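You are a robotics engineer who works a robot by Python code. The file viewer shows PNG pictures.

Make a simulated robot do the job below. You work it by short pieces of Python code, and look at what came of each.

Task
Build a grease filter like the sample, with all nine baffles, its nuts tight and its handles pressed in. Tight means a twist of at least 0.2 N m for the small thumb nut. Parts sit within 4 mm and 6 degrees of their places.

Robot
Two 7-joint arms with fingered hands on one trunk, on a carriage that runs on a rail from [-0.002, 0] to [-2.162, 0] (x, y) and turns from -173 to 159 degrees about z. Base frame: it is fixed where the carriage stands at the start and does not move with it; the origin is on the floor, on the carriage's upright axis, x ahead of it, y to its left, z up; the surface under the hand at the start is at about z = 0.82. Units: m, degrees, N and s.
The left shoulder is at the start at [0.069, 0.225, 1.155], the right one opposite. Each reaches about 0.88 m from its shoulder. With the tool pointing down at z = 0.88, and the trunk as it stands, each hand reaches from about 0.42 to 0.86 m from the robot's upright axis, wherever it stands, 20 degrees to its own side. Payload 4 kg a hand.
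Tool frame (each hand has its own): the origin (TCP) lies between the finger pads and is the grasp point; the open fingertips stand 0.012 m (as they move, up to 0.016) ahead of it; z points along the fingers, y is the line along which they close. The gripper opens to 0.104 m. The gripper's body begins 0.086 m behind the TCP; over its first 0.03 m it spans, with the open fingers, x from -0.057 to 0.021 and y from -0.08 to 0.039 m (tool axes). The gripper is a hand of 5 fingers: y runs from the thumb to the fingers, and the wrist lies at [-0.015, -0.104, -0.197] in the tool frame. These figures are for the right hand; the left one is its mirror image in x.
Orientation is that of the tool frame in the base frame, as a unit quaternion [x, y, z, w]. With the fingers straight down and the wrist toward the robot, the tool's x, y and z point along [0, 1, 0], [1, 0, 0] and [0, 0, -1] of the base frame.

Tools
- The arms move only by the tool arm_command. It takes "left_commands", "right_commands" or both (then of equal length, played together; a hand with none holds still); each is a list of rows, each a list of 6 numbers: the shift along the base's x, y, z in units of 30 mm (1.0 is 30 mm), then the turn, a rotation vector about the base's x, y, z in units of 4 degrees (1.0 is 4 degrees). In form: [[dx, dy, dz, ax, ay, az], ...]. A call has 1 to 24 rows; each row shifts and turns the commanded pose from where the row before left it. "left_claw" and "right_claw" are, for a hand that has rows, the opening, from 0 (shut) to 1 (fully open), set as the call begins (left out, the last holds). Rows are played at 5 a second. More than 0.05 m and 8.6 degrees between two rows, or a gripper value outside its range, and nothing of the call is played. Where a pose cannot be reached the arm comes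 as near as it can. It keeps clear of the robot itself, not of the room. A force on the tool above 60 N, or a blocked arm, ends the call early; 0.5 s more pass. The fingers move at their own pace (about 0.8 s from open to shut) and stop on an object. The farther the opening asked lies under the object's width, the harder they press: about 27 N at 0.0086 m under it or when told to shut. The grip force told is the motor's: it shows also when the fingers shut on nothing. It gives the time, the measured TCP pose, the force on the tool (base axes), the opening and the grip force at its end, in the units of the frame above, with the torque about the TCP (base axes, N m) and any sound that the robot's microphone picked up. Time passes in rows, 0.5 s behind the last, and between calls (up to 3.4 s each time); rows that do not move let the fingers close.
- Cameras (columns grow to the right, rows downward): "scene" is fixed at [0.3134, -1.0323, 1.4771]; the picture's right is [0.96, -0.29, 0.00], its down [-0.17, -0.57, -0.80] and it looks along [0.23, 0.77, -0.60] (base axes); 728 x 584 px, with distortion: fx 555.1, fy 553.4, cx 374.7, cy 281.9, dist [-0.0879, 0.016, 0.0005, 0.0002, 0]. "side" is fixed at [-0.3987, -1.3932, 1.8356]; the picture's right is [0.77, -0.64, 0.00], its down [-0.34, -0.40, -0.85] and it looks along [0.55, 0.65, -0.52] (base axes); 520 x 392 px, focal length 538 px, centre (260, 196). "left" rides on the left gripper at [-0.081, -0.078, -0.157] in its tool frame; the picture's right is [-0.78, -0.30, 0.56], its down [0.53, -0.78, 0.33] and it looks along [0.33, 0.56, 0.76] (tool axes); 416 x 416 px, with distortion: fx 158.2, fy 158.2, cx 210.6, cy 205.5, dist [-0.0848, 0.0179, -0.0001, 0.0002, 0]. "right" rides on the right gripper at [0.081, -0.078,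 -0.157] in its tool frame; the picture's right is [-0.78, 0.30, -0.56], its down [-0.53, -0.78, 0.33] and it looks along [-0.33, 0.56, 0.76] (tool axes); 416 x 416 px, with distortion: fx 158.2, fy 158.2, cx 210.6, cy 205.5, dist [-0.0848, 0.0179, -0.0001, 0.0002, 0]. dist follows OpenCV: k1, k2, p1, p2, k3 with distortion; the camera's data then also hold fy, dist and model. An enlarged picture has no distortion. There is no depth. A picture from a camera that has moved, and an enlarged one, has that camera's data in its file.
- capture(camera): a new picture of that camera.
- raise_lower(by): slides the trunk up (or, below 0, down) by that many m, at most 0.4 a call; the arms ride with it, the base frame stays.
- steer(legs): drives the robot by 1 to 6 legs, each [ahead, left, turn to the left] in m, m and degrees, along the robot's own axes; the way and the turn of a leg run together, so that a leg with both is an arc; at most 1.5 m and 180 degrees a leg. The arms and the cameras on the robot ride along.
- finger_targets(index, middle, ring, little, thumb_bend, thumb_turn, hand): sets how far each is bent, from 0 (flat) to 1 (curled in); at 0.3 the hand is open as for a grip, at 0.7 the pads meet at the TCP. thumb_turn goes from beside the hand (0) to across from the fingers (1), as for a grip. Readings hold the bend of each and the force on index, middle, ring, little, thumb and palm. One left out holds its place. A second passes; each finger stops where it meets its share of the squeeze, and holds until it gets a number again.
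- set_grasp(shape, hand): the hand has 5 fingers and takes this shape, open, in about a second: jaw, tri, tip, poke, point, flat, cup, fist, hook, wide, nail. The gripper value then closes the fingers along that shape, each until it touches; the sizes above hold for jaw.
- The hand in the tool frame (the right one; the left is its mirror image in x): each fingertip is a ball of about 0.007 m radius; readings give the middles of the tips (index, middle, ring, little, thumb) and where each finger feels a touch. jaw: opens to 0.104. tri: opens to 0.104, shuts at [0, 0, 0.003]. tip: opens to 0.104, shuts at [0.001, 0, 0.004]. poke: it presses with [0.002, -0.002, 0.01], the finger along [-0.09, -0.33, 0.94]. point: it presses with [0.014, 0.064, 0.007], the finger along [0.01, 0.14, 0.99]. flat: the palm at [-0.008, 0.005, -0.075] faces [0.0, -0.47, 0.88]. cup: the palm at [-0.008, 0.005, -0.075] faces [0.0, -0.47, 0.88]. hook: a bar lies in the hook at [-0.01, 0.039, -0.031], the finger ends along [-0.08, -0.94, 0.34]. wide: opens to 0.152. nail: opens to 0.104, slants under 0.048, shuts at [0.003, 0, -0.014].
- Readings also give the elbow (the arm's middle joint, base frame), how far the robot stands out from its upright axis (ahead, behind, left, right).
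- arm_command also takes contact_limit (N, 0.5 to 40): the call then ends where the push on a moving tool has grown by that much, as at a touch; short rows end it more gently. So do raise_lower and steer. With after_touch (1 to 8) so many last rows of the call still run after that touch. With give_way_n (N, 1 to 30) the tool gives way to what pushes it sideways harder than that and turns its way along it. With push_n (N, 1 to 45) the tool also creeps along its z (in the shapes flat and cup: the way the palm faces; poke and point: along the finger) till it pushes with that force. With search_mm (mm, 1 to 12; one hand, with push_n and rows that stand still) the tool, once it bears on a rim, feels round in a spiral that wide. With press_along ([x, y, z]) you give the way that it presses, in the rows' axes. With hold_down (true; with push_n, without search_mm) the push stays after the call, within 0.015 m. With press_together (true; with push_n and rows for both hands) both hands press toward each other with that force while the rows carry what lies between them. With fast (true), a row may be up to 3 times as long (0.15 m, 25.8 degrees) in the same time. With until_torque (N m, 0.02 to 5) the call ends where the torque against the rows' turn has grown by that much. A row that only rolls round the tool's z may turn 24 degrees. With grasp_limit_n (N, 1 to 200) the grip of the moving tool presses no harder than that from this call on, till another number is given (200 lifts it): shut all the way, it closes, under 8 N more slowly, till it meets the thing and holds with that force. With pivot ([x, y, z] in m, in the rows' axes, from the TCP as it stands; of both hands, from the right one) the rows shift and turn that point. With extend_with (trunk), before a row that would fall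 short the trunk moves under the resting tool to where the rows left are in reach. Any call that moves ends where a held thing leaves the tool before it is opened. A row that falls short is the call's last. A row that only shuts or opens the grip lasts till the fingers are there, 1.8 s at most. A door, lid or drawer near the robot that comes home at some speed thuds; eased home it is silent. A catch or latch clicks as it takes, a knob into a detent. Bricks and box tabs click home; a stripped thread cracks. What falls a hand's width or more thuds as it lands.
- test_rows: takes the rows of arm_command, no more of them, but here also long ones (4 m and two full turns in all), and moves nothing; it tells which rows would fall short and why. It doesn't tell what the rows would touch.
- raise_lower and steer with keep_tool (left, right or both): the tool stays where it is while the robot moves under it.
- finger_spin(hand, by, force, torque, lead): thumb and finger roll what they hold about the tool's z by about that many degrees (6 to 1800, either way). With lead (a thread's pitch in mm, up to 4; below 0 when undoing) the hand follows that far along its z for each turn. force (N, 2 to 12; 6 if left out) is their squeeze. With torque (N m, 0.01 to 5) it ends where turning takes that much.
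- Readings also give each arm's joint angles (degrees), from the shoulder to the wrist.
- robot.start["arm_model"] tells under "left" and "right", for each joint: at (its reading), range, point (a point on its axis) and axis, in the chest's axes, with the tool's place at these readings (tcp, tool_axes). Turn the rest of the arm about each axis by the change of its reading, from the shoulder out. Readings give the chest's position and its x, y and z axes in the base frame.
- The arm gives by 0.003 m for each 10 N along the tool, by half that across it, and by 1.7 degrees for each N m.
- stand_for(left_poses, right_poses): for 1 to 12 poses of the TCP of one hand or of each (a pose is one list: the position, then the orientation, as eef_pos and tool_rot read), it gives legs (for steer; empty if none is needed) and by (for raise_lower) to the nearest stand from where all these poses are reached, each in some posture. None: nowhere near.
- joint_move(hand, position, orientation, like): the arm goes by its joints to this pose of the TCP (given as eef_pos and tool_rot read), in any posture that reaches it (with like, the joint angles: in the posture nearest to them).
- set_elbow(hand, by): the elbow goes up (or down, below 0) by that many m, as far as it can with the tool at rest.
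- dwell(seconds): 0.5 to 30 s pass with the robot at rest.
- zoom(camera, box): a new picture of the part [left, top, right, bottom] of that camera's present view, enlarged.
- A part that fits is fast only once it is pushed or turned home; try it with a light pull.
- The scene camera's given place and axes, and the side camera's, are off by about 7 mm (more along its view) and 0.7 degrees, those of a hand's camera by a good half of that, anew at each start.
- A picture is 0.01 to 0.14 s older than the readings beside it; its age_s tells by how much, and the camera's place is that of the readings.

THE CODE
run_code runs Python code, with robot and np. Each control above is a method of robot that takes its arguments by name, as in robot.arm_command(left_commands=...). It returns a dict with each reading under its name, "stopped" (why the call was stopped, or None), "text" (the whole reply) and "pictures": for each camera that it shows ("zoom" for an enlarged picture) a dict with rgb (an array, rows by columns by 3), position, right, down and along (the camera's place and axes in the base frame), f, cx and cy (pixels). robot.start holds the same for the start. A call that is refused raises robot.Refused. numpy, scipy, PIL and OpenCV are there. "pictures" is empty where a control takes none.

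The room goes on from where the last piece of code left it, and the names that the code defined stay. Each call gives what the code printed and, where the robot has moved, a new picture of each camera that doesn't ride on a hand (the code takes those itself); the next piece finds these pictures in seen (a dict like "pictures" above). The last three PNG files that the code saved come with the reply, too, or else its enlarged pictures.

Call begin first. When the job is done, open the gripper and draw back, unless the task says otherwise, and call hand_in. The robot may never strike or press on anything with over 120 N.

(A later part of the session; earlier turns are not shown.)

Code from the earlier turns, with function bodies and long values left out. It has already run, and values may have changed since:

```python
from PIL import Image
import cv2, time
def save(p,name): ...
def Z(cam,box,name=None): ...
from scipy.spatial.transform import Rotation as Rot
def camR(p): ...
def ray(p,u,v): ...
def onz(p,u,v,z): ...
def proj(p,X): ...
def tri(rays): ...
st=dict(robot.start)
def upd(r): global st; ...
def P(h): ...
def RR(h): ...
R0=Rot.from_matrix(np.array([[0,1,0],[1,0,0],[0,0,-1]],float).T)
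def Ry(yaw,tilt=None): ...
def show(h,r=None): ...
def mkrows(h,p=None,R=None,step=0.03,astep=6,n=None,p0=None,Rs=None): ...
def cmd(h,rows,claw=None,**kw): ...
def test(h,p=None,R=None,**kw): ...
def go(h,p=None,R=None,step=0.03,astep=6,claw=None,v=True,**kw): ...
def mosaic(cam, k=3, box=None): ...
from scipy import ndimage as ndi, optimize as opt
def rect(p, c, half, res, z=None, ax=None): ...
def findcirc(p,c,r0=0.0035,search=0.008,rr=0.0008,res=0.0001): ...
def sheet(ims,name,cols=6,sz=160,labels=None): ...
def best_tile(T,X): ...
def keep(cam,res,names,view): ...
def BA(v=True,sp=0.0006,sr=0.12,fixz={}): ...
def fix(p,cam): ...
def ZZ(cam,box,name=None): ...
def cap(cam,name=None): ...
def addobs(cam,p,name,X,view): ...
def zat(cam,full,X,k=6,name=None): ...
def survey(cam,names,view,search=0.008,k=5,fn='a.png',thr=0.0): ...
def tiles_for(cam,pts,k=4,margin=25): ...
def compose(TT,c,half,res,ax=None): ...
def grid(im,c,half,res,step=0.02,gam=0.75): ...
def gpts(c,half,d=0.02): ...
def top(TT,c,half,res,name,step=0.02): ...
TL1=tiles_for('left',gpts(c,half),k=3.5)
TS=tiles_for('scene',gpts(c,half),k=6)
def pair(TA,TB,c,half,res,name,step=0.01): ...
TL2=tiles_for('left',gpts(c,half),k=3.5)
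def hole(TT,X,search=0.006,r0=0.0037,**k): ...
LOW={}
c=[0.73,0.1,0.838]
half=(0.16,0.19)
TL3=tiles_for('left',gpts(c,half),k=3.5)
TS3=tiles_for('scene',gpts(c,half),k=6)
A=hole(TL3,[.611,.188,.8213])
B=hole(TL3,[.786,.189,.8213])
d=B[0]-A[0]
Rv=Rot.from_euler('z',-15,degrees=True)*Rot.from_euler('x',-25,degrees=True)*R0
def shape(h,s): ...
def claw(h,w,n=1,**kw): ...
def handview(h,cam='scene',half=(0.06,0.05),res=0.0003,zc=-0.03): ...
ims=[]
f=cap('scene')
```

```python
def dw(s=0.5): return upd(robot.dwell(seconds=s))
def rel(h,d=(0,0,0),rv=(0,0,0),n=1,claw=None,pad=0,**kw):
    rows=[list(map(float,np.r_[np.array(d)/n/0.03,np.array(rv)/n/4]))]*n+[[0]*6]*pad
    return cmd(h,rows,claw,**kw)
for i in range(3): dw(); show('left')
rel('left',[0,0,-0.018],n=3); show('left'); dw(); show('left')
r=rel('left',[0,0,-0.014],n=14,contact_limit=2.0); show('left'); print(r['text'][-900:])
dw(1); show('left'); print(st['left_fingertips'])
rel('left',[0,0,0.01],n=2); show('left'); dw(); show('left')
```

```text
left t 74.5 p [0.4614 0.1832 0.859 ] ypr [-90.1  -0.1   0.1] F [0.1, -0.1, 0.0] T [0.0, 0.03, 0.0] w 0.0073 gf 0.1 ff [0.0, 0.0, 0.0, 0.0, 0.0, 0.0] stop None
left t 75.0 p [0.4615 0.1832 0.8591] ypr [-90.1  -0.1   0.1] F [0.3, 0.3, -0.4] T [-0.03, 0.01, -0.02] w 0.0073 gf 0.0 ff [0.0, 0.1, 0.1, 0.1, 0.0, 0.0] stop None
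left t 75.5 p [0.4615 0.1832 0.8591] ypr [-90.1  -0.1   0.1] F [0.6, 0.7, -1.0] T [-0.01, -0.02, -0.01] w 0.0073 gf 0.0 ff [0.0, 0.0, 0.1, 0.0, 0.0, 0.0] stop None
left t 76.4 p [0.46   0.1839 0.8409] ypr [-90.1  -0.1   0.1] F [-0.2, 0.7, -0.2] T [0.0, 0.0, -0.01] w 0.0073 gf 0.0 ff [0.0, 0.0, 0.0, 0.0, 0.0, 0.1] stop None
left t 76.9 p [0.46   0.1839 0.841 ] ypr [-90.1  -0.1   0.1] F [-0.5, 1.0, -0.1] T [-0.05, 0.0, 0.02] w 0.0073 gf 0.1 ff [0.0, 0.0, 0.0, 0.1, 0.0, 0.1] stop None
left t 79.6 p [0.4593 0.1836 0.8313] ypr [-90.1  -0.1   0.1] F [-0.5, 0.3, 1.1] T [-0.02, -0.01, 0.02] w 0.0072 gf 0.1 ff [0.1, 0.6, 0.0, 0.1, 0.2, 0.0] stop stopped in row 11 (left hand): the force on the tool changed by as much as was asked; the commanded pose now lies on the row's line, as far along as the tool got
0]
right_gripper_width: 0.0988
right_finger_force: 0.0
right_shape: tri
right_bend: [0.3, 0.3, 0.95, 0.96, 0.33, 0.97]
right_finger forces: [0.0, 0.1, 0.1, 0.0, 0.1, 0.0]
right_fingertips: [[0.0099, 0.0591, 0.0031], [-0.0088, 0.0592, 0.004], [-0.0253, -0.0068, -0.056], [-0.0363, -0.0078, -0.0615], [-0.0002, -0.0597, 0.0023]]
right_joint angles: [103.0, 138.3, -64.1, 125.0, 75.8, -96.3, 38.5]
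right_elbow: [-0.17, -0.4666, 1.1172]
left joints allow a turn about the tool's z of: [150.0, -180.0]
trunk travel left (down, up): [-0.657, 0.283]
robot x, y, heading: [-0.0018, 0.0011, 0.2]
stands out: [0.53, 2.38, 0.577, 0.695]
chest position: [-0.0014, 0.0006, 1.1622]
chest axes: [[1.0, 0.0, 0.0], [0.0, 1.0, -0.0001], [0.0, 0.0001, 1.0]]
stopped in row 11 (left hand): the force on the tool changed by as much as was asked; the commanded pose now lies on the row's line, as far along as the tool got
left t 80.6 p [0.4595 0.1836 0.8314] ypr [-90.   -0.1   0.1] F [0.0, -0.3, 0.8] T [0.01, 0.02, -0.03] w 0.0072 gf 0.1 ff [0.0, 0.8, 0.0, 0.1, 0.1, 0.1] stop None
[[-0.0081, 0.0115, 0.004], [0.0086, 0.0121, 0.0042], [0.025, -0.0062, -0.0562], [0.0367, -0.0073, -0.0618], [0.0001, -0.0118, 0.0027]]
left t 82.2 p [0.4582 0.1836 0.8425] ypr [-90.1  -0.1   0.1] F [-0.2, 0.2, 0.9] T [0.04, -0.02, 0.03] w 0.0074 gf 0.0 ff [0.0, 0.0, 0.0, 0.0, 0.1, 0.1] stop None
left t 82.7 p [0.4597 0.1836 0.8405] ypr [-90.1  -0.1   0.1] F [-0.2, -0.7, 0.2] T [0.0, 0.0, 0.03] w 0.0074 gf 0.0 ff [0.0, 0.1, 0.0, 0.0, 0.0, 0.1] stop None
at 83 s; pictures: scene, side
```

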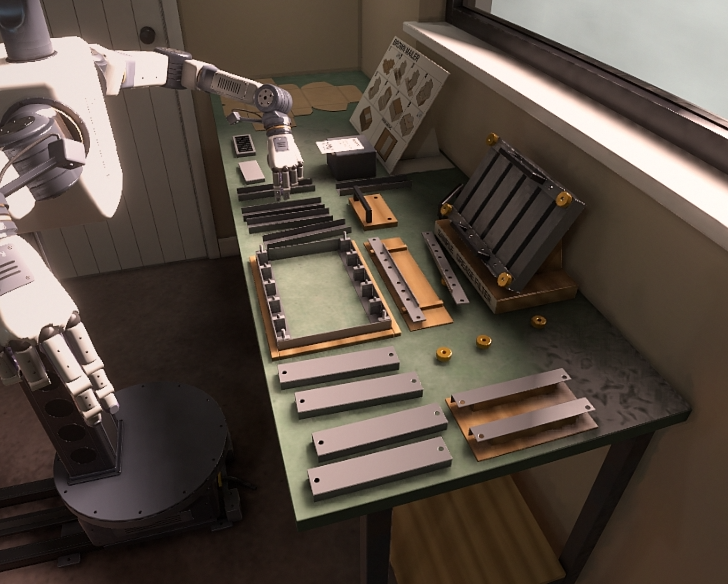

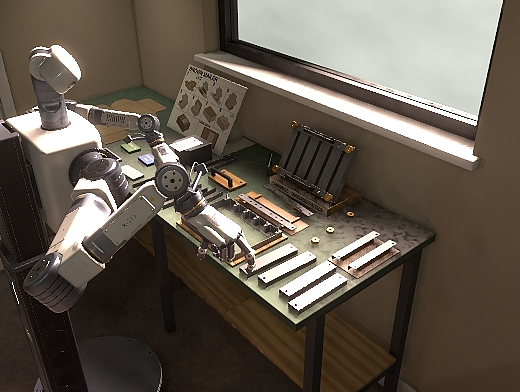

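```python
CMD={h:[P(h),RR(h)] for h in('left','right')}
def sync(h): CMD[h]=[P(h),RR(h)]
def cmd(h,rows,claw=None,**kw):
    a={h+'_commands':rows}
    if claw is not None: a[h+'_claw']=float(claw)
    r=upd(robot.arm_command(**a,**kw))
    if r['stopped'] or 'out of reach' in r['text'] or any(k in kw for k in('push_n','give_way_n','pivot','search_mm','extend_with')):
        sync(h)
        for l in r['text'].split('\n'):
            if 'out of reach' in l: print('!!',l)
    else:
        p,R=CMD[h]
        for w in rows: p=p+np.array(w[:3])*0.03; R=Rot.from_rotvec(np.radians(np.array(w[3:])*4))*R
        CMD[h]=[p,R]
        if np.linalg.norm(p-P(h))>0.006: print('!! off by',P(h)-p)
    return r
def blend(h,a=0.35):
    p,R=CMD[h]; CMD[h]=[p+a*(P(h)-p),Rot.from_rotvec(a*(RR(h)*R.inv()).as_rotvec())*R]
def go(h,p=None,R=None,step=0.03,astep=6,claw=None,v=True,pad=1,free=True,**kw):
    rows=mkrows(h,p,R,step,astep,p0=CMD[h][0],Rs=CMD[h][1])+[[0]*6]*(0 if kw else pad)
    for i in range(0,len(rows),24):
        r=cmd(h,rows[i:i+24],claw,**kw)
        if r['stopped'] or 'out of reach' in r['text']: break
    if free and not r['stopped']: blend(h)
    if v: show(h)
    return r
def extra(r=None):
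    t=(r or st)['text'].split('\n'); print([l for l in t if not(l.startswith(('left_','right_','time','trunk tr','robot x','stands','chest')) or 'joints allow' in l)])
h='left'
go(h,[0.4535,0.182,0.88],Ry(-90),claw=0.016/0.104)
go(h,[0.4535,0.252,0.88],Ry(-90))
go(h,[0.4535,0.252,0.85],Ry(-90),step=0.015)
go(h,[0.4535,0.252,0.8355],Ry(-90),step=0.004,contact_limit=3)
claw(h,0.0,3,grasp_limit_n=15); show(h); print(st['left_fingertips'])
go(h,[0.4535,0.252,0.87],step=0.008); dw(1); show(h); print(st['left_fingertips']); extra()
f=cap('scene'); zat('scene',f,P('left'),6,'a.png'); fl=cap('left','b.png');
```

```text
left t 83.7 p [0.4531 0.1809 0.8829] ypr [-90.1   0.1  -0.2] F [0.0, -0.4, -0.5] T [0.01, 0.02, 0.0] w 0.0145 gf 0.0 ff [0.1, 0.1, 0.1, 0.0, 0.1, 0.0] stop None
left t 84.7 p [0.4526 0.2511 0.8821] ypr [-90.    0.1  -0.3] F [0.0, 0.2, 0.4] T [-0.01, -0.03, 0.0] w 0.0145 gf 0.2 ff [0.0, 0.0, 0.1, 0.0, 0.0, 0.0] stop None
left t 85.8 p [0.4536 0.253  0.8501] ypr [-90.    0.    0.3] F [-1.5, 0.0, 0.2] T [-0.02, 0.0, 0.01] w 0.0145 gf 0.2 ff [0.1, 0.0, 0.1, 0.0, 0.0, 0.0] stop None
left t 87.0 p [0.4542 0.253  0.836 ] ypr [-90.    0.    0.3] F [0.0, -0.7, 0.2] T [0.01, -0.03, 0.0] w 0.0145 gf 0.0 ff [0.1, 0.0, 0.0, 0.0, 0.0, 0.0] stop None
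left t 88.5 p [0.4544 0.253  0.836 ] ypr [-89.9   0.    0.3] F [0.6, 0.3, -0.1] T [0.0, -0.01, 0.04] w 0.0 gf 14.5 ff [9.0, 5.5, 0.0, 0.1, 14.4, 0.1] stop None
[[-0.0095, 0.0045, 0.0043], [0.009, 0.0063, 0.003], [0.0254, -0.0072, -0.0612], [0.0365, -0.0061, -0.0665], [0.0003, -0.0048, 0.0028]]
left t 90.2 p [0.452 0.252 0.871] ypr [-90.1   0.1  -0.1] F [-0.3, -0.4, -1.2] T [0.02, 0.01, 0.0] w 0.0 gf 14.6 ff [7.5, 7.1, 0.1, 0.0, 14.3, 0.0] stop None
left t 91.2 p [0.452  0.252  0.8709] ypr [-90.1   0.1  -0.1] F [0.2, 0.8, -1.2] T [-0.02, 0.03, 0.02] w 0.0 gf 15.0 ff [7.5, 7.1, 0.0, 0.0, 14.3, 0.0] stop None
[[-0.0095, 0.0045, 0.0043], [0.0073, 0.0068, 0.0041], [0.0247, -0.0051, -0.0639], [0.0366, -0.0058, -0.0701], [0.0003, -0.0048, 0.0028]]
[]
at 91 s; pictures: scene, side, a.png, b.png
```

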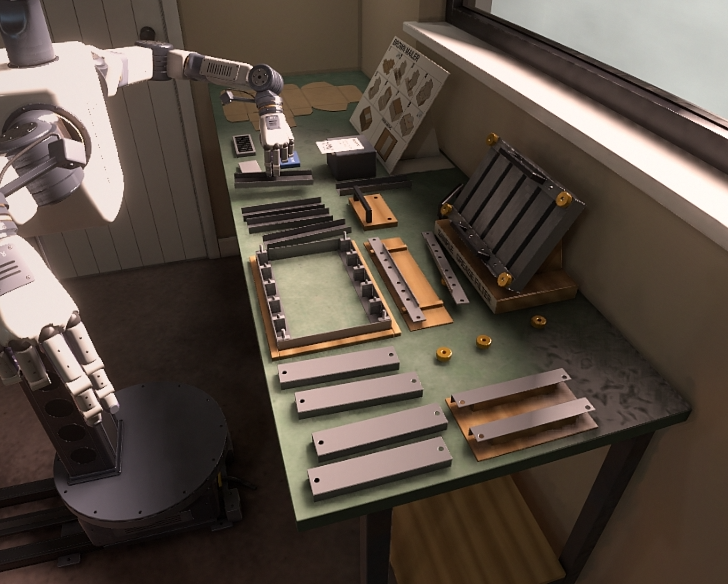

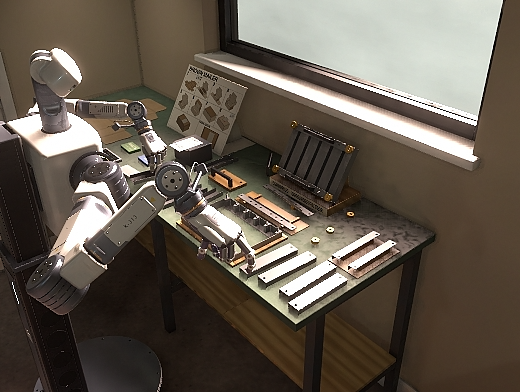

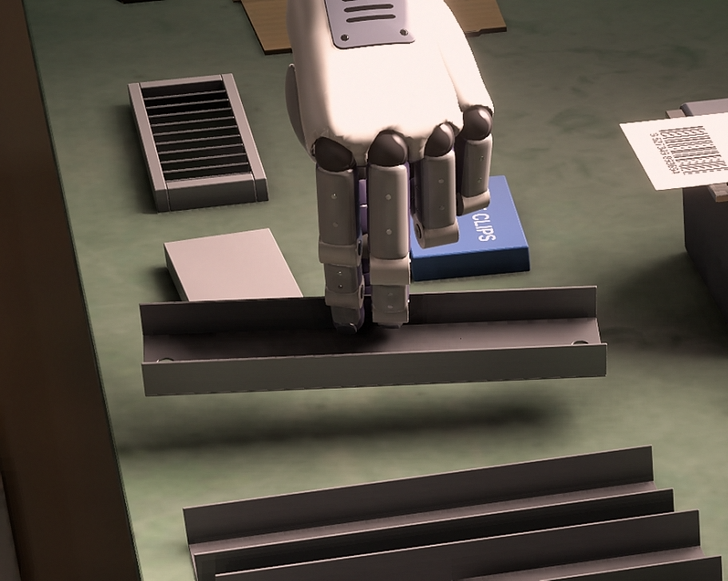

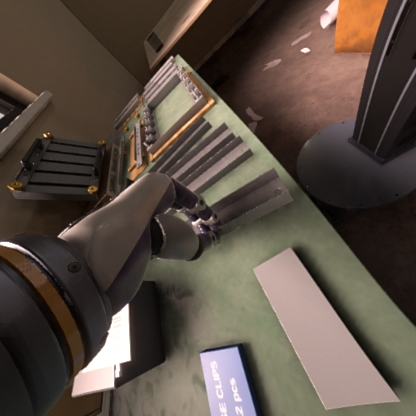

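```python
def pnp(obs,p0,Rg):
    # obs: list of (pic, model point, (u,v))
    def f(x):
        R=Rot.from_rotvec(x[3:])*Rg
        return np.concatenate([(proj(p,R.apply(m)+x[:3])[0]-uv)/p['f']*np.linalg.norm(x[:3]-p['position'])/0.0002 for p,m,uv in obs])
    s=opt.least_squares(f,np.r_[p0,0,0,0],x_scale=1e-3); return s.x[:3],Rot.from_rotvec(s.x[3:])*Rg,np.abs(s.fun).max()*0.2
t=zat('scene',f,P('left'),6)
L,Wd,Ht=0.097,0.020,0.018
o=[(t,(-L,Wd,Ht),(140,304)),(t,(L,Wd,Ht),(596,286)),(t,(-L,-Wd,Ht),(142,363)),(t,(L,-Wd,Ht),(606,345)),(t,(-L,-Wd,0),(146,396)),(t,(L,-Wd,0),(606,375)),(t,(-L,Wd,0),(143,337)),(t,(L,Wd,0),(596,317))]
p,R,e=pnp(o,[0.4535,0.2325,0.855],Rot.identity()); print(p,R.as_euler('xyz',degrees=True),e)
zat('left',fl,P('left')+[-0.04,-0.01,0],2.5,'a.png');
```

```text
[0.4517 0.2415 0.8462] [12.9414  2.2716 -5.5563] 0.6804479654485243
at 91 s; pictures: a.png
```

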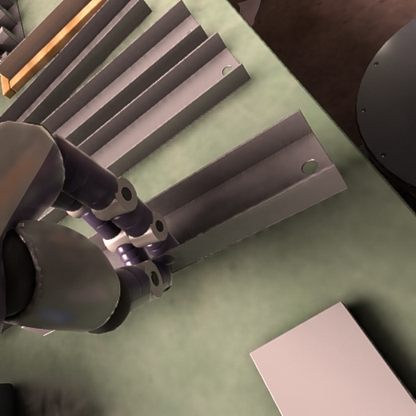

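```python
go(h,[0.4535,0.252,0.8365],step=0.003,contact_limit=6); print(st['left_fingertips'])
claw(h,0.014,4); show(h)
go(h,[0.4535,0.252,0.90],step=0.01)
def loc_low(cam,c,yaw,z=0.8213,fn=None,search=0.01):
    d=np.array([np.cos(np.radians(yaw)),np.sin(np.radians(yaw)),0])*0.0878; c=np.array([c[0],c[1],z])
    full=cap(cam); out=[]
    for s in(-1,1):
        t=zat(cam,full,c+s*d,5); out.append(findcirc(t,c+s*d,r0=0.0037,search=search,rr=0.0003))
    d=out[1][0]-out[0][0]; print('holes',out[0][0],out[1][0],'len %.1f'%(1e3*np.linalg.norm(d)),'score',round(out[0][2],2),round(out[1][2],2))
    if fn: sheet([o[3] for o in out]+[full['rgb']],fn,cols=3,sz=200)
    return (out[0][0]+out[1][0])/2,np.degrees(np.arctan2(d[1],d[0]))
shape(h,'jaw'); 
go(h,[0.4535,0.17,0.93],Ry(-90),claw=0.056/0.104)
LOW['l4']=loc_low(h,LOW['l4'][0],0,fn='a.png',search=0.012); print(LOW['l4'])
```

```text
left t 94.1 p [0.4519 0.2527 0.8367] ypr [-90.1   0.1  -0.2] F [-0.9, 0.7, 0.4] T [-0.05, -0.03, 0.02] w 0.0 gf 15.7 ff [7.4, 7.0, 0.0, 0.0, 14.9, 0.1] stop None
[[-0.0095, 0.0045, 0.0043], [0.0077, 0.0057, 0.0029], [0.0251, -0.0035, -0.0662], [0.0366, -0.0058, -0.0701], [-0.0015, -0.0049, 0.0032]]
left t 95.9 p [0.452  0.2526 0.8369] ypr [-90.1   0.1  -0.2] F [1.2, 0.6, -0.2] T [0.05, 0.04, -0.01] w 0.0141 gf 0.0 ff [0.0, 0.1, 0.1, 0.0, 0.1, 0.1] stop None
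left t 97.9 p [0.4542 0.252  0.8995] ypr [-90.1   0.1  -0.2] F [0.7, -0.6, -0.9] T [0.03, -0.04, -0.03] w 0.0141 gf 0.0 ff [0.1, 0.0, 0.0, 0.0, 0.1, 0.1] stop None
left t 100.2 p [0.4533 0.172  0.9296] ypr [-89.7   0.1   0.1] F [0.4, 0.5, -0.4] T [0.02, 0.02, -0.03] w 0.0539 gf 0.0 ff [0.0, 0.0, 0.0, 0.0, 0.0, 0.1] stop None
holes [0.362  0.2395 0.8213] [0.5377 0.2268 0.8213] len 176.2 score 0.85 1.06
(array([0.4498, 0.2331, 0.8213]), np.float64(-4.125630500125518))
at 100 s; pictures: scene, side, a.png
```

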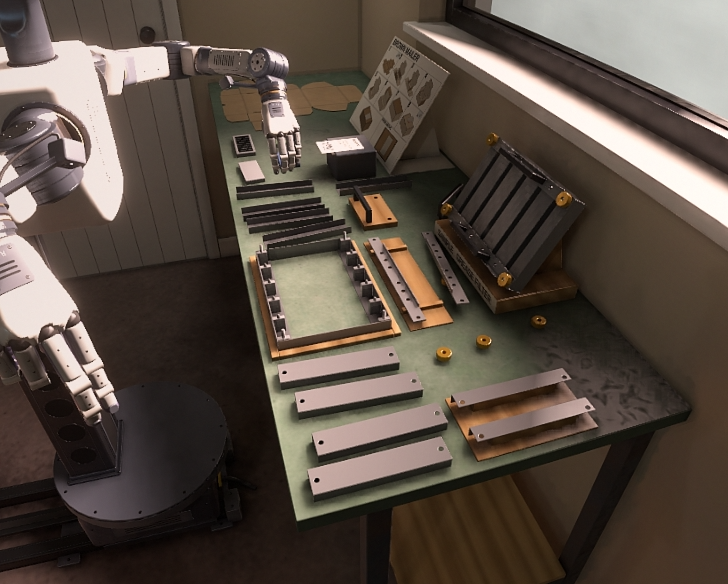

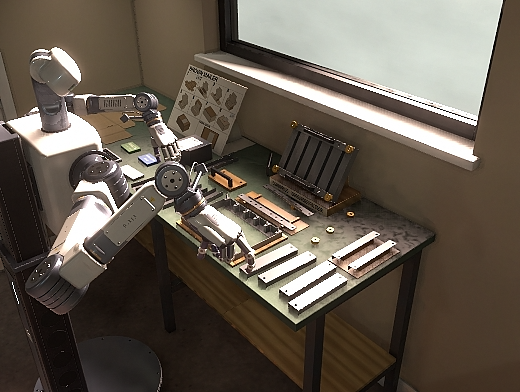

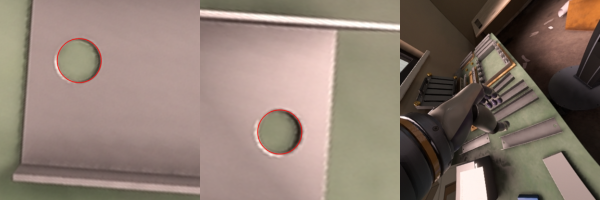

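```python
shape(h,'tri')
c,yw=LOW['l4']
go(h,[c[0],c[1],0.88],Ry(-90+yw),claw=0.056/0.104)
go(h,[c[0],c[1],0.855],step=0.015)
go(h,[c[0],c[1],0.8365],step=0.004,contact_limit=3)
claw(h,0.0,4,grasp_limit_n=10); show(h); print(st['left_fingertips'])
go(h,[c[0],c[1],0.87],step=0.008); dw(1); show(h); print(st['left_fingertips']); extra()
f=cap('scene'); t=zat('scene',f,P('left'),6,'a.png'); fl=cap('left','b.png');
```

```text
left t 102.8 p [0.4505 0.233  0.8808] ypr [-93.9   0.1   0. ] F [-0.3, 0.3, -0.1] T [-0.05, -0.02, 0.02] w 0.054 gf 0.1 ff [0.0, 0.0, 0.0, 0.0, 0.0, 0.1] stop None
left t 103.6 p [0.4485 0.2314 0.8572] ypr [-93.9   0.2   0. ] F [0.3, 0.1, -0.3] T [-0.04, 0.0, 0.01] w 0.0548 gf 0.0 ff [0.0, 0.0, 0.0, 0.1, 0.0, 0.0] stop None
left t 105.0 p [0.4499 0.2331 0.8366] ypr [-93.9   0.1   0. ] F [-0.5, 0.0, 0.3] T [0.0, 0.01, 0.02] w 0.0548 gf 0.0 ff [0.1, 0.0, 0.0, 0.0, 0.1, 0.1] stop None
left t 106.9 p [0.45   0.2333 0.8363] ypr [-93.9   0.1   0. ] F [0.0, 0.4, 0.6] T [0.0, 0.02, 0.01] w 0.0362 gf 10.1 ff [4.8, 4.1, 0.1, 0.1, 9.1, 0.0] stop None
[[-0.009, 0.0233, 0.0039], [0.009, 0.0237, 0.0034], [0.0242, -0.0067, -0.0614], [0.0355, -0.0078, -0.0675], [-0.0003, -0.0261, 0.0032]]
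left t 108.6 p [0.4505 0.2331 0.8706] ypr [-93.9   0.   -0. ] F [-0.2, -0.1, -1.8] T [0.0, 0.01, 0.02] w 0.0356 gf 9.7 ff [5.0, 4.2, 0.0, 0.1, 9.2, 0.0] stop None
left t 109.6 p [0.4509 0.2331 0.8703] ypr [-93.9   0.1   0. ] F [1.2, -1.0, -1.4] T [-0.03, 0.0, -0.01] w 0.0356 gf 10.6 ff [4.9, 4.1, 0.1, 0.0, 9.2, 0.1] stop None
[[-0.008, 0.0238, 0.0035], [0.009, 0.0241, 0.0036], [0.0261, -0.0052, -0.0649], [0.0371, -0.0045, -0.0711], [-0.0003, -0.0261, 0.0032]]
[]
at 110 s; pictures: scene, side, a.png, b.png
```

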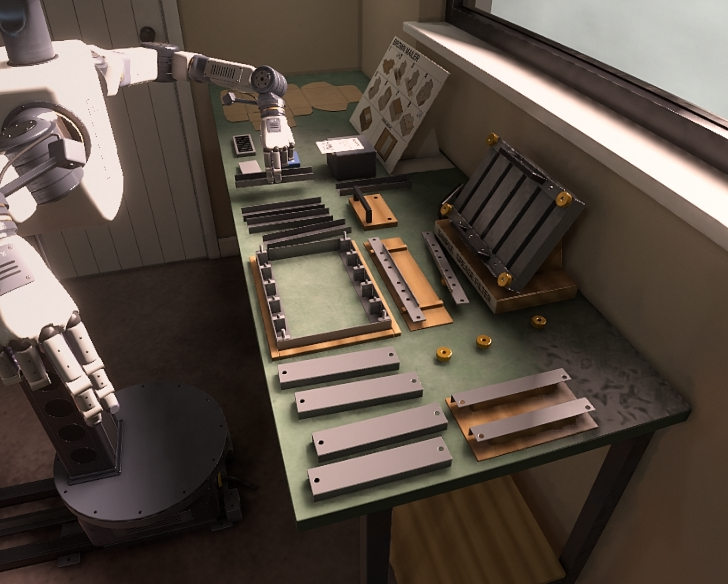

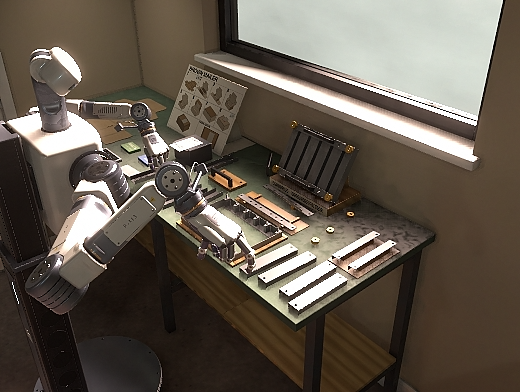

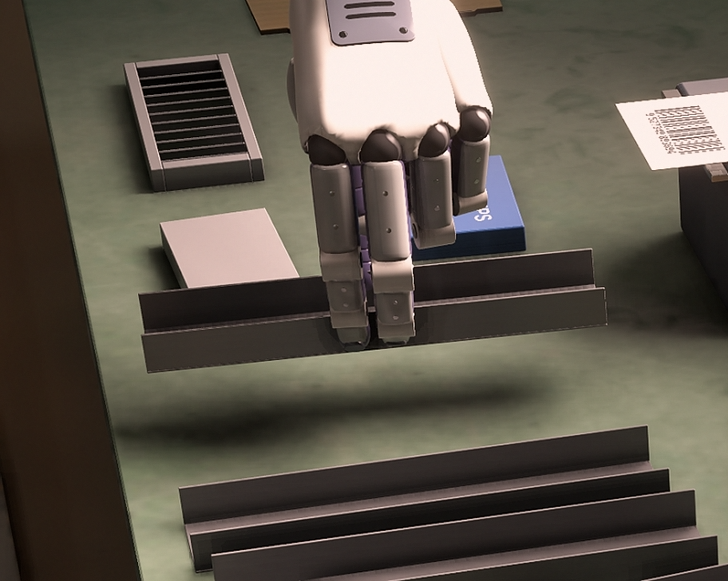

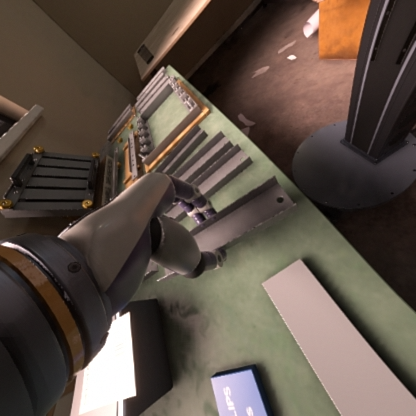

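```python
class Model:
    def __init__(s): s.pts=[];s.tan=[];s.boxes=[]
    def seg(s,a,b,d=0.001):
        a=np.array(a,float);b=np.array(b,float);L=np.linalg.norm(b-a);n=max(1,int(L/d))
        for u in (np.arange(n)+.5)/n: s.pts.append(a+u*(b-a)); s.tan.append((b-a)/L)
    def circ(s,c,r,n=28):
        for a in np.linspace(0,2*np.pi,n,endpoint=False):
            s.pts.append(np.array(c)+r*np.array([np.cos(a),np.sin(a),0])); s.tan.append(np.array([-np.sin(a),np.cos(a),0]))
    def box(s,lo,hi): s.boxes.append((np.minimum(lo,hi),np.maximum(lo,hi)))
    def extr(s,poly,x0,x1,dl=0.003):
        for i,(y,z) in enumerate(poly):
            y2,z2=poly[(i+1)%len(poly)]; s.seg((x0,y,z),(x1,y,z),dl)
            for x in(x0,x1): s.seg((x,y,z),(x,y2,z2),0.001)
    def done(s): s.pts=np.array(s.pts);s.tan=np.array(s.tan); return s
def rayhit(boxes,X,o,eps=0.00008):
    d=o-X; hit=np.zeros(len(X),bool); d=np.where(np.abs(d)<1e-12,1e-12,d)
    for lo,hi in boxes:
        t1=(lo+eps-X)/d;t2=(hi-eps-X)/d; a=np.minimum(t1,t2).max(1);b=np.maximum(t1,t2).min(1)
        hit|=(a<b)&(b>0)&(a<1)
    return hit
TH=0.001
def chan(up):
    m=Model(); s=1 if up else -1   # origin: centre of the web's outer face
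    poly=[(-.02,0),(.02,0),(.02,.018),(.02-TH,.018),(.02-TH,TH),(-.02+TH,TH),(-.02+TH,.018),(-.02,.018)]
    m.extr([(y,s*z) for y,z in poly],-.097,.097)
    m.box([-.097,-.02,0],[.097,.02,s*TH]); m.box([-.097,-.02,0],[.097,-.02+TH,s*.018]); m.box([-.097,.02,0],[.097,.02-TH,s*.018])
    for x in(-.0879,.0879): m.circ((x,0,TH if up else 0),.0038)
    return m.done()
MLOW,MCAP=chan(True),chan(False)
def frame_model():
    m=Model()   # origin: centre, at the level of the post tops
    for sx in(-1,1):
        for k in np.arange(-2.5,3):
            y=k*.054; x0,x1=sx*.078,sx*.098
            m.seg((x0,y-.004,0),(x0,y+.004,0),.0005)
            for sy in(-1,1): m.seg((x0,y+sy*.004,0),(x1,y+sy*.004,0),.001)
            m.box([x0,y-.004,-.028],[x1,y+.004,0])
        m.seg((sx*.0995,-.142,0),(sx*.0995,.142,0),.006); m.seg((sx*.098,-.141,0),(sx*.098,.141,0),.006)
        m.box([sx*.098,-.1425,-.03],[sx*.0995,.1425,0]); m.box([-.0995,sx*.141,-.03],[.0995,sx*.1425,0])
        m.seg((-.099,sx*.1425,0),(.099,sx*.1425,0),.006); m.seg((-.098,sx*.141,0),(.098,sx*.141,0),.006)
    return m.done()
MFR=frame_model()
def grads(t,sig):
    key=('g',round(sig,1))
    if key not in t:
        f=np.sqrt(t['rgb'].astype(np.float32)+2); f=cv2.GaussianBlur(f,(0,0),max(sig,0.6))
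        t[key]=np.dstack([cv2.Sobel(f,cv2.CV_32F,1,0,ksize=3),cv2.Sobel(f,cv2.CV_32F,0,1,ksize=3)])/8*max(sig,0.6)
    return t[key]
def handmask(X,o,h):
    # rough occlusion by the hand h (boxes in the tool frame)
    M=RR(h).as_matrix(); p=P(h); s=1 if h=='right' else -1; w=st[h+'_gripper_width']/2
    B=[([-.02*s,w-.002,-.03],[.02*s,w+.026,.013]),([-.011,-w+.002,-.03],[.011,-w-.026,.013]),([-.05*s,-.01,-.09],[.02*s,w+.028,-.025]),([-.013,-.015,-.09],[.013,-w-.03,-.03]),([-.058*s,-.075,-.12],[.022*s,.035,-.07])]
    return rayhit([(np.minimum(a,b),np.maximum(a,b)) for a,b in B],(X-p)@M,(o-p)@M)
def prep(m,TT,p,R,occ=(),hands=()):
    X=R.apply(m.pts)+p; out=[]
    cams={}
    for t in TT: cams.setdefault(tuple(np.round(t['position'],5)),[]).append(t)
    for key,ts in cams.items():
        o=np.array(ts[0]['position']); vis=~rayhit(m.boxes,m.pts,R.inv().apply(o-p))
        for m2,p2,R2 in occ: vis&=~rayhit(m2.boxes,R2.inv().apply(X-p2),R2.inv().apply(o-p2))
        for h_ in hands: vis&=~handmask(X,o,h_)
        mg=[]
        for t in ts:
            uv=proj(t,X);hh,ww=t['rgb'].shape[:2]; mg.append(np.minimum(np.minimum(uv[:,0],ww-uv[:,0]),np.minimum(uv[:,1],hh-uv[:,1])))
        mg=np.array(mg); b=mg.argmax(0)
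        for i,t in enumerate(ts):
            idx=np.where(vis&(b==i)&(mg[i]>10))[0]
            if len(idx)<3: continue
            d=proj(t,X[idx]+R.apply(m.tan[idx])*1e-3)-proj(t,X[idx]); d/=np.linalg.norm(d,axis=1)[:,None]+1e-9
            sc=t['f']/np.mean((X[idx]-o)@camR(t)[:,2])
            out.append((t,idx,np.c_[-d[:,1],d[:,0]],sc,camR(t),o))
    return out
def energy(m,pr,p,R,sig):
    X=m.pts@R.as_matrix().T+p; E=0
    for t,idx,n,sc,Rc,o in pr:
        c=(X[idx]-o)@Rc; u=t['f']*c[:,0]/c[:,2]+t['cx']; v=t['f']*c[:,1]/c[:,2]+t['cy']
        G=grads(t,sig*sc); hh,ww=G.shape[:2]
        u=np.clip(u,0,ww-1.001);v=np.clip(v,0,hh-1.001);i=v.astype(int);j=u.astype(int);a=(u-j)[:,None];b=(v-i)[:,None]
        g=(G[i,j]*(1-a)+G[i,j+1]*a)*(1-b)+(G[i+1,j]*(1-a)+G[i+1,j+1]*a)*b
        e=np.sqrt(((g[:,:3]*n[:,:1]+g[:,3:]*n[:,1:])**2).sum(1)); E+=np.sqrt(e+0.02).sum()
    return E
def fit(m,TT,p,R,free=(1,1,1,1,1,1),occ=(),hands=(),sigs=(0.0012,0.0006,0.0003,0.00015),lever=(0.03,0.1,0.1),fn=None):
    p=np.array(p,float); fr=np.where(np.array(free)>0)[0]; S=np.r_[[1e-3]*3,1e-3/np.array(lever)]
    for sig in sigs:
        pr=prep(m,TT,p,R,occ,hands)
        def mk(y):
            x=np.zeros(6);x[fr]=y;x*=S; return p+x[:3],R*Rot.from_rotvec(x[3:])
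        n=len(fr); best=None
        for rep in range(3 if sig>0.0005 else 2):
            y0=np.zeros(n) if best is None else best.x
            o=opt.minimize(lambda y:-energy(m,pr,*mk(y),sig)+0.05*y@y,y0,method='Nelder-Mead',options=dict(xatol=0.02,fatol=0.02,initial_simplex=y0+np.r_[np.zeros((1,n)),np.eye(n)*sig*1500*(-1)**rep]))
            if best is None or o.fun<best.fun: best=o
        p,R=mk(best.x)
    N=sum(len(a[1]) for a in pr); q=-best.fun/N
    if fn: overlay(m,TT,p,R,fn,occ,hands)
    return p,R,q
def overlay(m,TT,p,R,fn,occ=(),hands=(),H=330):
    ims=[]
    for t,idx,n,sc,Rc,o in prep(m,TT,p,R,occ,hands):
        im=(255*(t['rgb']/255.)**0.75).astype(np.uint8); uv=proj(t,R.apply(m.pts[idx])+p)
        for u,v in uv: cv2.circle(im,(int(u*16),int(v*16)),9,(0,255,0),-1,cv2.LINE_AA,4)
        l,tp=np.maximum(uv.min(0)-30,0).astype(int); r,b=(uv.max(0)+30).astype(int); ims.append(im[tp:b,l:r])
    Wd=1100; x=y=rowh=0; can=np.zeros((3000,Wd,3),np.uint8); mx=0
    for im in ims:
        hh,ww=im.shape[:2]
        if x+ww>Wd: x=0;y+=rowh+2;rowh=0
        can[y:y+hh,x:x+ww]=im; x+=ww+2; rowh=max(rowh,hh); mx=max(mx,x)
    Image.fromarray(can[:y+rowh,:mx]).save(fn)
def eul(R): return np.round(R.as_euler('xyz',degrees=True),2)
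I3=Rot.identity()
t0=time.time()
for nm,TT in(('scene',TS),('left',TL1),('both',TS+TL1)):
    p,R,q=fit(MFR,TT,[0.466,-0.2107,0.850],I3,lever=(.1,.1,.1),free=(1,1,1,1,1,1) if nm!='scene' else (1,1,0,0,0,1),sigs=(0.0006,0.0003,0.00015),fn='a.png' if nm=='scene' else None); print(nm,p,eul(R),q,time.time()-t0)
pg=np.array([c[0],c[1],0.854]); Rg=Rot.from_euler('z',yw,degrees=True)
TT=[t]+[zat('left',fl,pg+[s*0.07,0,0.005],3) for s in(-1,1)]
p,R,q=fit(MLOW,TT,pg,Rg,hands=['left'],fn='b.png'); print(p,eul(R),q,time.time()-t0)
```

```text
scene [ 0.466  -0.2104  0.85  ] [0.   0.   0.03] 1.1512633555472587 5.395171642303467
left [ 0.467  -0.2108  0.8499] [-0.07 -0.21 -0.01] 1.0532872267822626 8.834517002105713
both [ 0.466  -0.2107  0.8503] [-0.16 -0.07 -0.04] 1.055414309228358 12.873735189437866
[0.4532 0.2334 0.8537] [ 0.13 -0.69 -3.99] 0.9384250781361175 18.09669780731201
at 110 s; pictures: a.png, b.png
```

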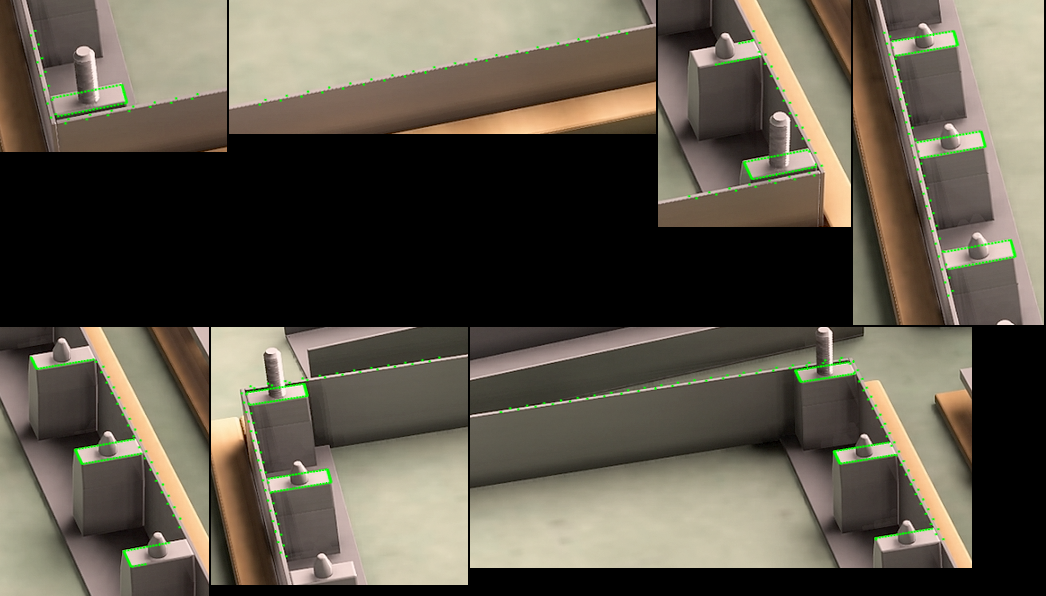

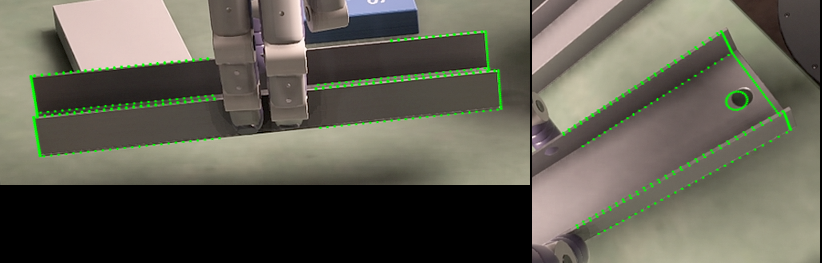

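```python
FR=np.array([0.466,-0.2104,0.850]); PLACED=[(MFR,FR,I3)]
def rebase(TT,p,R,p0,R0_=I3):
    # move the camera so that the pose (p,R) seen becomes (p0,R0_)
    out=[]; D=R0_*R.inv()
    for t in TT:
        q={k:v for k,v in t.items()}; q['position']=D.apply(np.array(t['position'])-p)+p0
        for k in('right','down','along'): q[k]=D.apply(t[k])
        out.append(q)
    return out
def grab(h,p,R): 
    global INH; INH=(CMD[h][1].inv().apply(p-CMD[h][0]),CMD[h][1].inv()*R)
def held(h): return CMD[h][0]+CMD[h][1].apply(INH[0]),CMD[h][1]*INH[1]
def tcp_for(p,R):
    Rt=R*INH[1].inv(); return p-Rt.apply(INH[0]),Rt
def put(h,p,R=I3,**kw):
    a,b=tcp_for(np.array(p,float),R); return go(h,a,b,**kw)
def look(h,m,fn='a.png',ends=((-.085,0,0),(.085,0,0)),ref=True,sigs=(0.0012,0.0006,0.0003,0.00015),lever=(0.03,0.1,0.1),refpts=None,usehand=True,kh=3,free=(1,1,1,1,1,1),side=False):
    p,R=held(h); E=[R.apply(e)+p for e in ends]
    TSc=tiles_for('scene',E,k=6,margin=70)
    if side: TSc+=tiles_for('side',E,k=6,margin=40)
    TH_=[]
    if usehand:
        if refpts is None: refpts=[np.array([FR[0]-.088,np.clip(p[1]+d,-.3454,-.0754),.85]) for d in(-.054,.054,.11,-.11)]+[np.array([FR[0]+.088,np.clip(p[1]+d,-.3454,-.0754),.85]) for d in((.08,.14) if RR(h).apply([0,1,0])[1]<0 else (-.08,-.14))] if ref else []
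        TH_=tiles_for(h,E+refpts,k=kh,margin=45)
        if ref:
            pf,Rf,q=fit(MREF,TH_,FR,I3,free=(1,1,0,0,0,1),occ=[(m,p,R)]+PLACED[1:],hands=[h],lever=(.1,.1,.1),sigs=(0.0008,0.0004,0.0002))
            print('hand cam sees frame off by',np.round((pf-FR)*1e3,2),eul(Rf),round(q,2)); TH_=rebase(TH_,pf,Rf,FR)
    p2,R2,q=fit(m,TSc+TH_,p,R,hands=[h],occ=PLACED,fn=fn,sigs=sigs,lever=lever,free=free)
    print('part',p2,eul(R2),'q',round(q,2),'vs guess',np.round((p2-p)*1e3,1))
    global LAST; LAST=(TSc,TH_)
    grab(h,p2,R2); return p2,R2
MREF=MFR
grab(h,np.array([0.4515,0.2334,0.8537]),R)
go(h,CMD[h][0]+[0,0,0.06])
put(h,[0.466,-0.3184,0.915],step=0.03)
put(h,[0.466,-0.3184,0.875],step=0.01); dw()
look(h,MLOW)
```

```text
left t 110.8 p [0.4506 0.2346 0.9306] ypr [-93.9   0.1   0. ] F [-0.8, -0.7, -1.8] T [-0.03, 0.02, 0.0] w 0.0356 gf 10.2 ff [4.9, 4.3, 0.0, 0.0, 9.2, 0.1] stop None
left t 115.2 p [ 0.4633 -0.3188  0.9315] ypr [-90.2   0.6  -0.1] F [0.2, -0.6, -1.6] T [0.01, 0.01, 0.0] w 0.0358 gf 9.6 ff [5.1, 4.2, 0.0, 0.0, 9.2, 0.1] stop None
left t 116.5 p [ 0.4649 -0.3207  0.8913] ypr [-90.2   0.6  -0.1] F [-0.2, -0.6, -0.7] T [-0.03, -0.01, -0.01] w 0.0358 gf 9.9 ff [5.0, 4.1, 0.1, 0.1, 9.0, 0.0] stop None
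hand cam sees frame off by [-0.91  0.88  0.  ] [ 0.    0.   -0.05] 1.18
part [ 0.4671 -0.3184  0.8758] [ 0.12 -0.02 -0.01] q 0.85 vs guess [1.  0.7 0.9]
at 117 s; pictures: scene, side, a.png
```

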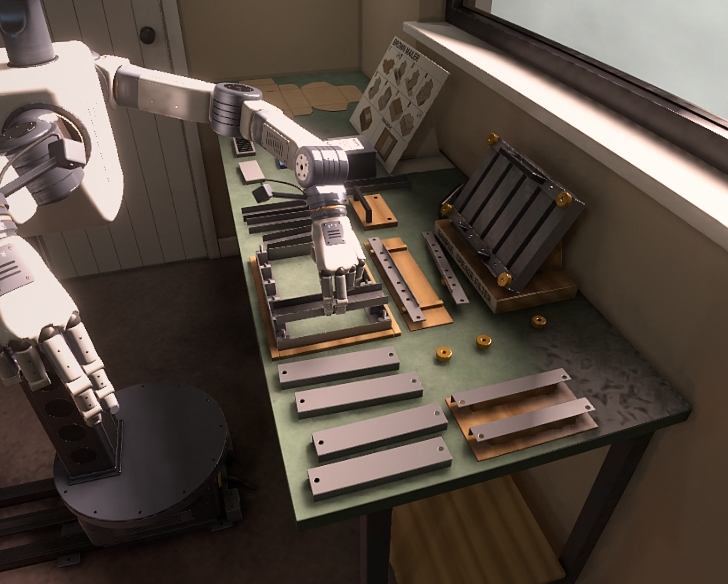

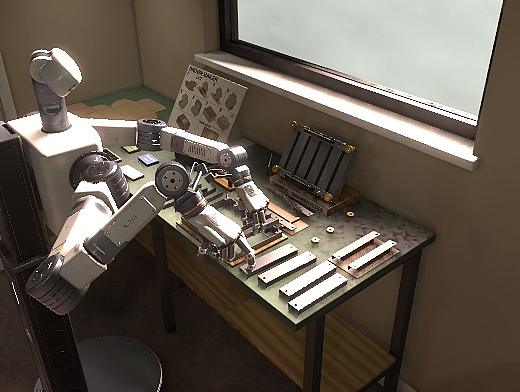

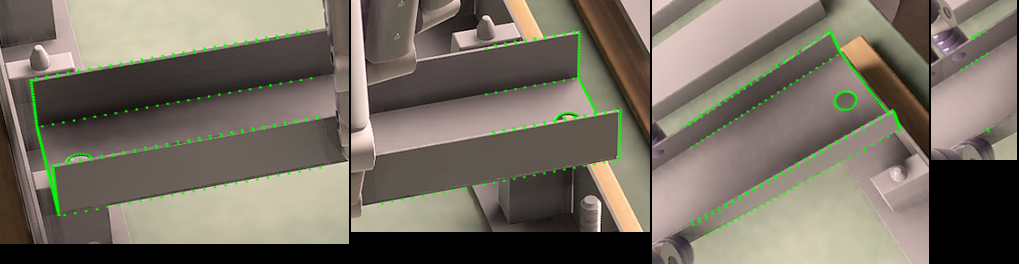

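```python
put(h,[0.466,-0.3180,0.854],step=0.006,free=False); dw()
p,R=look(h,MLOW,sigs=(0.0006,0.0003,0.00015))
put(h,[0.466,-0.3180,0.853],step=0.006,free=False)
put(h,[0.466,-0.3180,0.822],step=0.002,free=False,contact_limit=2.5); print(held(h)[0],st['left_fingertips'])
f=cap('scene'); zat('scene',f,P('left'),5,'b.png');
```

```text
left t 118.3 p [ 0.465  -0.3196  0.8697] ypr [-90.2   0.6  -0.1] F [0.5, -0.4, -1.6] T [-0.02, 0.0, 0.03] w 0.0358 gf 10.2 ff [5.2, 4.2, 0.0, 0.1, 9.0, 0.0] stop None
hand cam sees frame off by [-1.07  0.57  0.  ] [0. 0. 0.] 1.18
part [ 0.4674 -0.318   0.8537] [0.15 0.09 0.1 ] q 0.91 vs guess [ 1.4  0.  -0.3]
left t 119.3 p [ 0.4636 -0.3189  0.8693] ypr [-90.2   0.6  -0.1] F [0.4, -0.2, -1.1] T [-0.03, 0.02, -0.01] w 0.0358 gf 9.8 ff [4.9, 4.2, 0.0, 0.0, 9.1, 0.0] stop None
left t 121.7 p [ 0.4635 -0.3191  0.8558] ypr [-90.1   0.3  -0.3] F [-0.3, 0.4, 0.5] T [-0.02, 0.0, 0.01] w 0.0339 gf 10.6 ff [5.5, 5.2, 0.0, 0.0, 9.4, 0.1] stop stopped in row 10 (left hand): the force on the tool changed by as much as was asked; the commanded pose now lies on the row's line, as far along as the tool got
[ 0.4673 -0.3182  0.8398] [[-0.0077, 0.0228, 0.0037], [0.0091, 0.0232, 0.0042], [0.0246, -0.0041, -0.0653], [0.0371, -0.0045, -0.0711], [-0.0003, -0.0262, 0.0028]]
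at 122 s; pictures: scene, side, a.png, b.png
```

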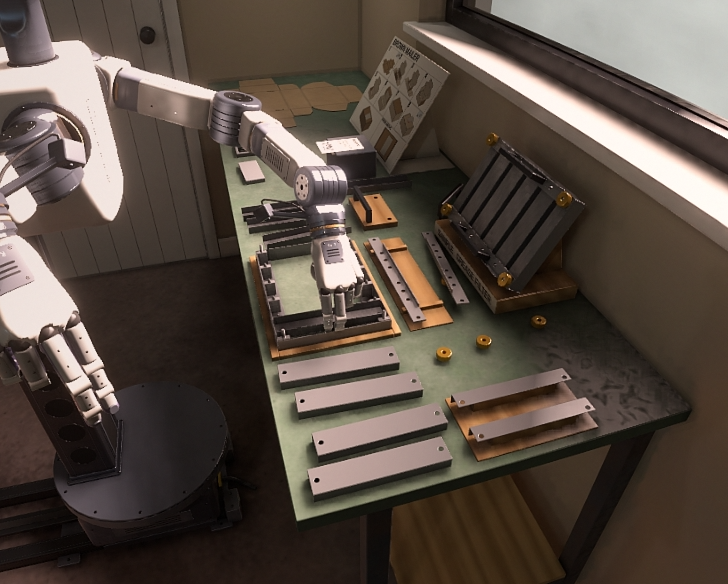

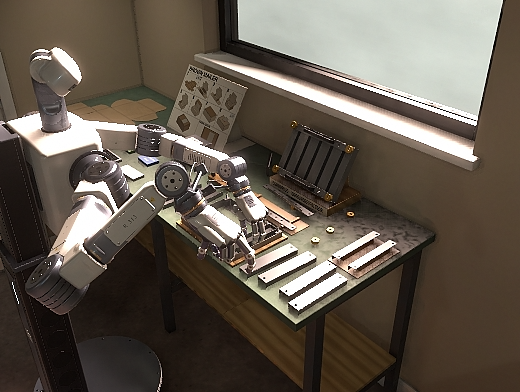

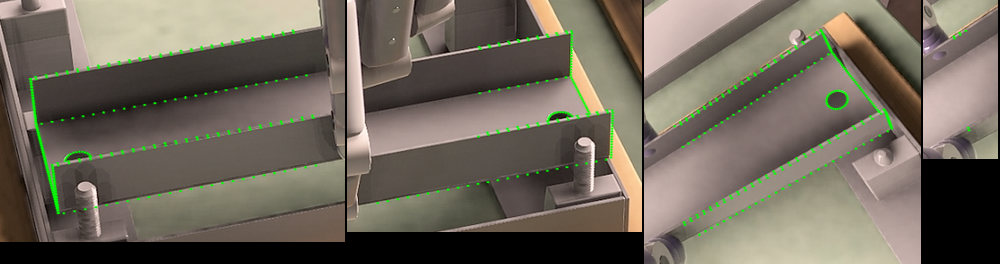

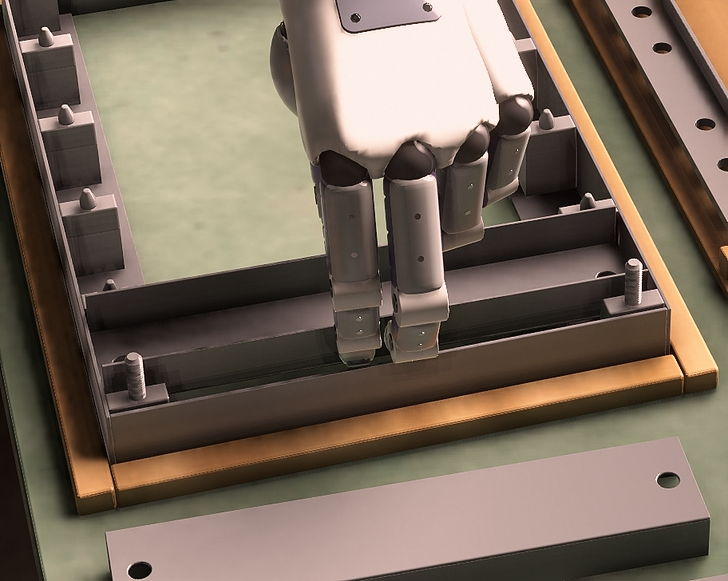

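```python
p,R=look(h,MLOW,sigs=(0.0006,0.0003,0.00015))
print(st['left_bend'])
if abs(p[0]-0.466)<0.0014 and abs(eul(R)[1])<1.5:
    put(h,[0.466,-0.3175,0.834],step=0.001,free=False,contact_limit=2.0); print(held(h)[0],st['left_fingertips'])
    b=st['left_bend']
    r=upd(robot.finger_targets(hand='left',thumb_bend=b[4]-0.05)); show(h); extra(); print(st['left_fingertips'])
f=cap('scene'); zat('scene',f,P('left'),5,'b.png');
```

```text
hand cam sees frame off by [-0.99 -0.57  0.  ] [ 0.    0.   -0.09] 1.02
part [ 0.4651 -0.3176  0.8392] [-0.26  0.72 -0.29] q 0.88 vs guess [-2.2  0.6 -0.6]
[0.58, 0.58, 1.0, 1.0, 0.56, 1.0]
left t 122.7 p [ 0.4635 -0.3191  0.8556] ypr [-90.1   0.5  -0.3] F [-0.1, 0.7, 0.3] T [-0.02, -0.01, 0.0] w 0.0339 gf 9.9 ff [5.4, 5.8, 0.0, 0.0, 9.5, 0.1] stop stopped in row 2 (left hand): the force on the tool changed by as much as was asked; the commanded pose now lies on the row's line, as far along as the tool got
[ 0.465  -0.3176  0.839 ] [[-0.0077, 0.0228, 0.0037], [0.0091, 0.0232, 0.0042], [0.0246, -0.0041, -0.0653], [0.0371, -0.0045, -0.0711], [-0.0003, -0.0262, 0.0028]]
left t 123.7 p [ 0.4634 -0.3191  0.8556] ypr [-90.2   0.6  -0.1] F [-0.6, 0.6, -0.1] T [-0.03, 0.01, -0.02] w 0.0429 gf 0.5 ff [0.0, 0.4, 0.0, 0.0, 0.0, 0.0] stop None
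[]
[[-0.0081, 0.0223, 0.0045], [0.0091, 0.0232, 0.0042], [0.0246, -0.0041, -0.0653], [0.0358, -0.0048, -0.0708], [0.0007, -0.035, 0.0031]]
at 124 s; pictures: scene, side, a.png, b.png
```

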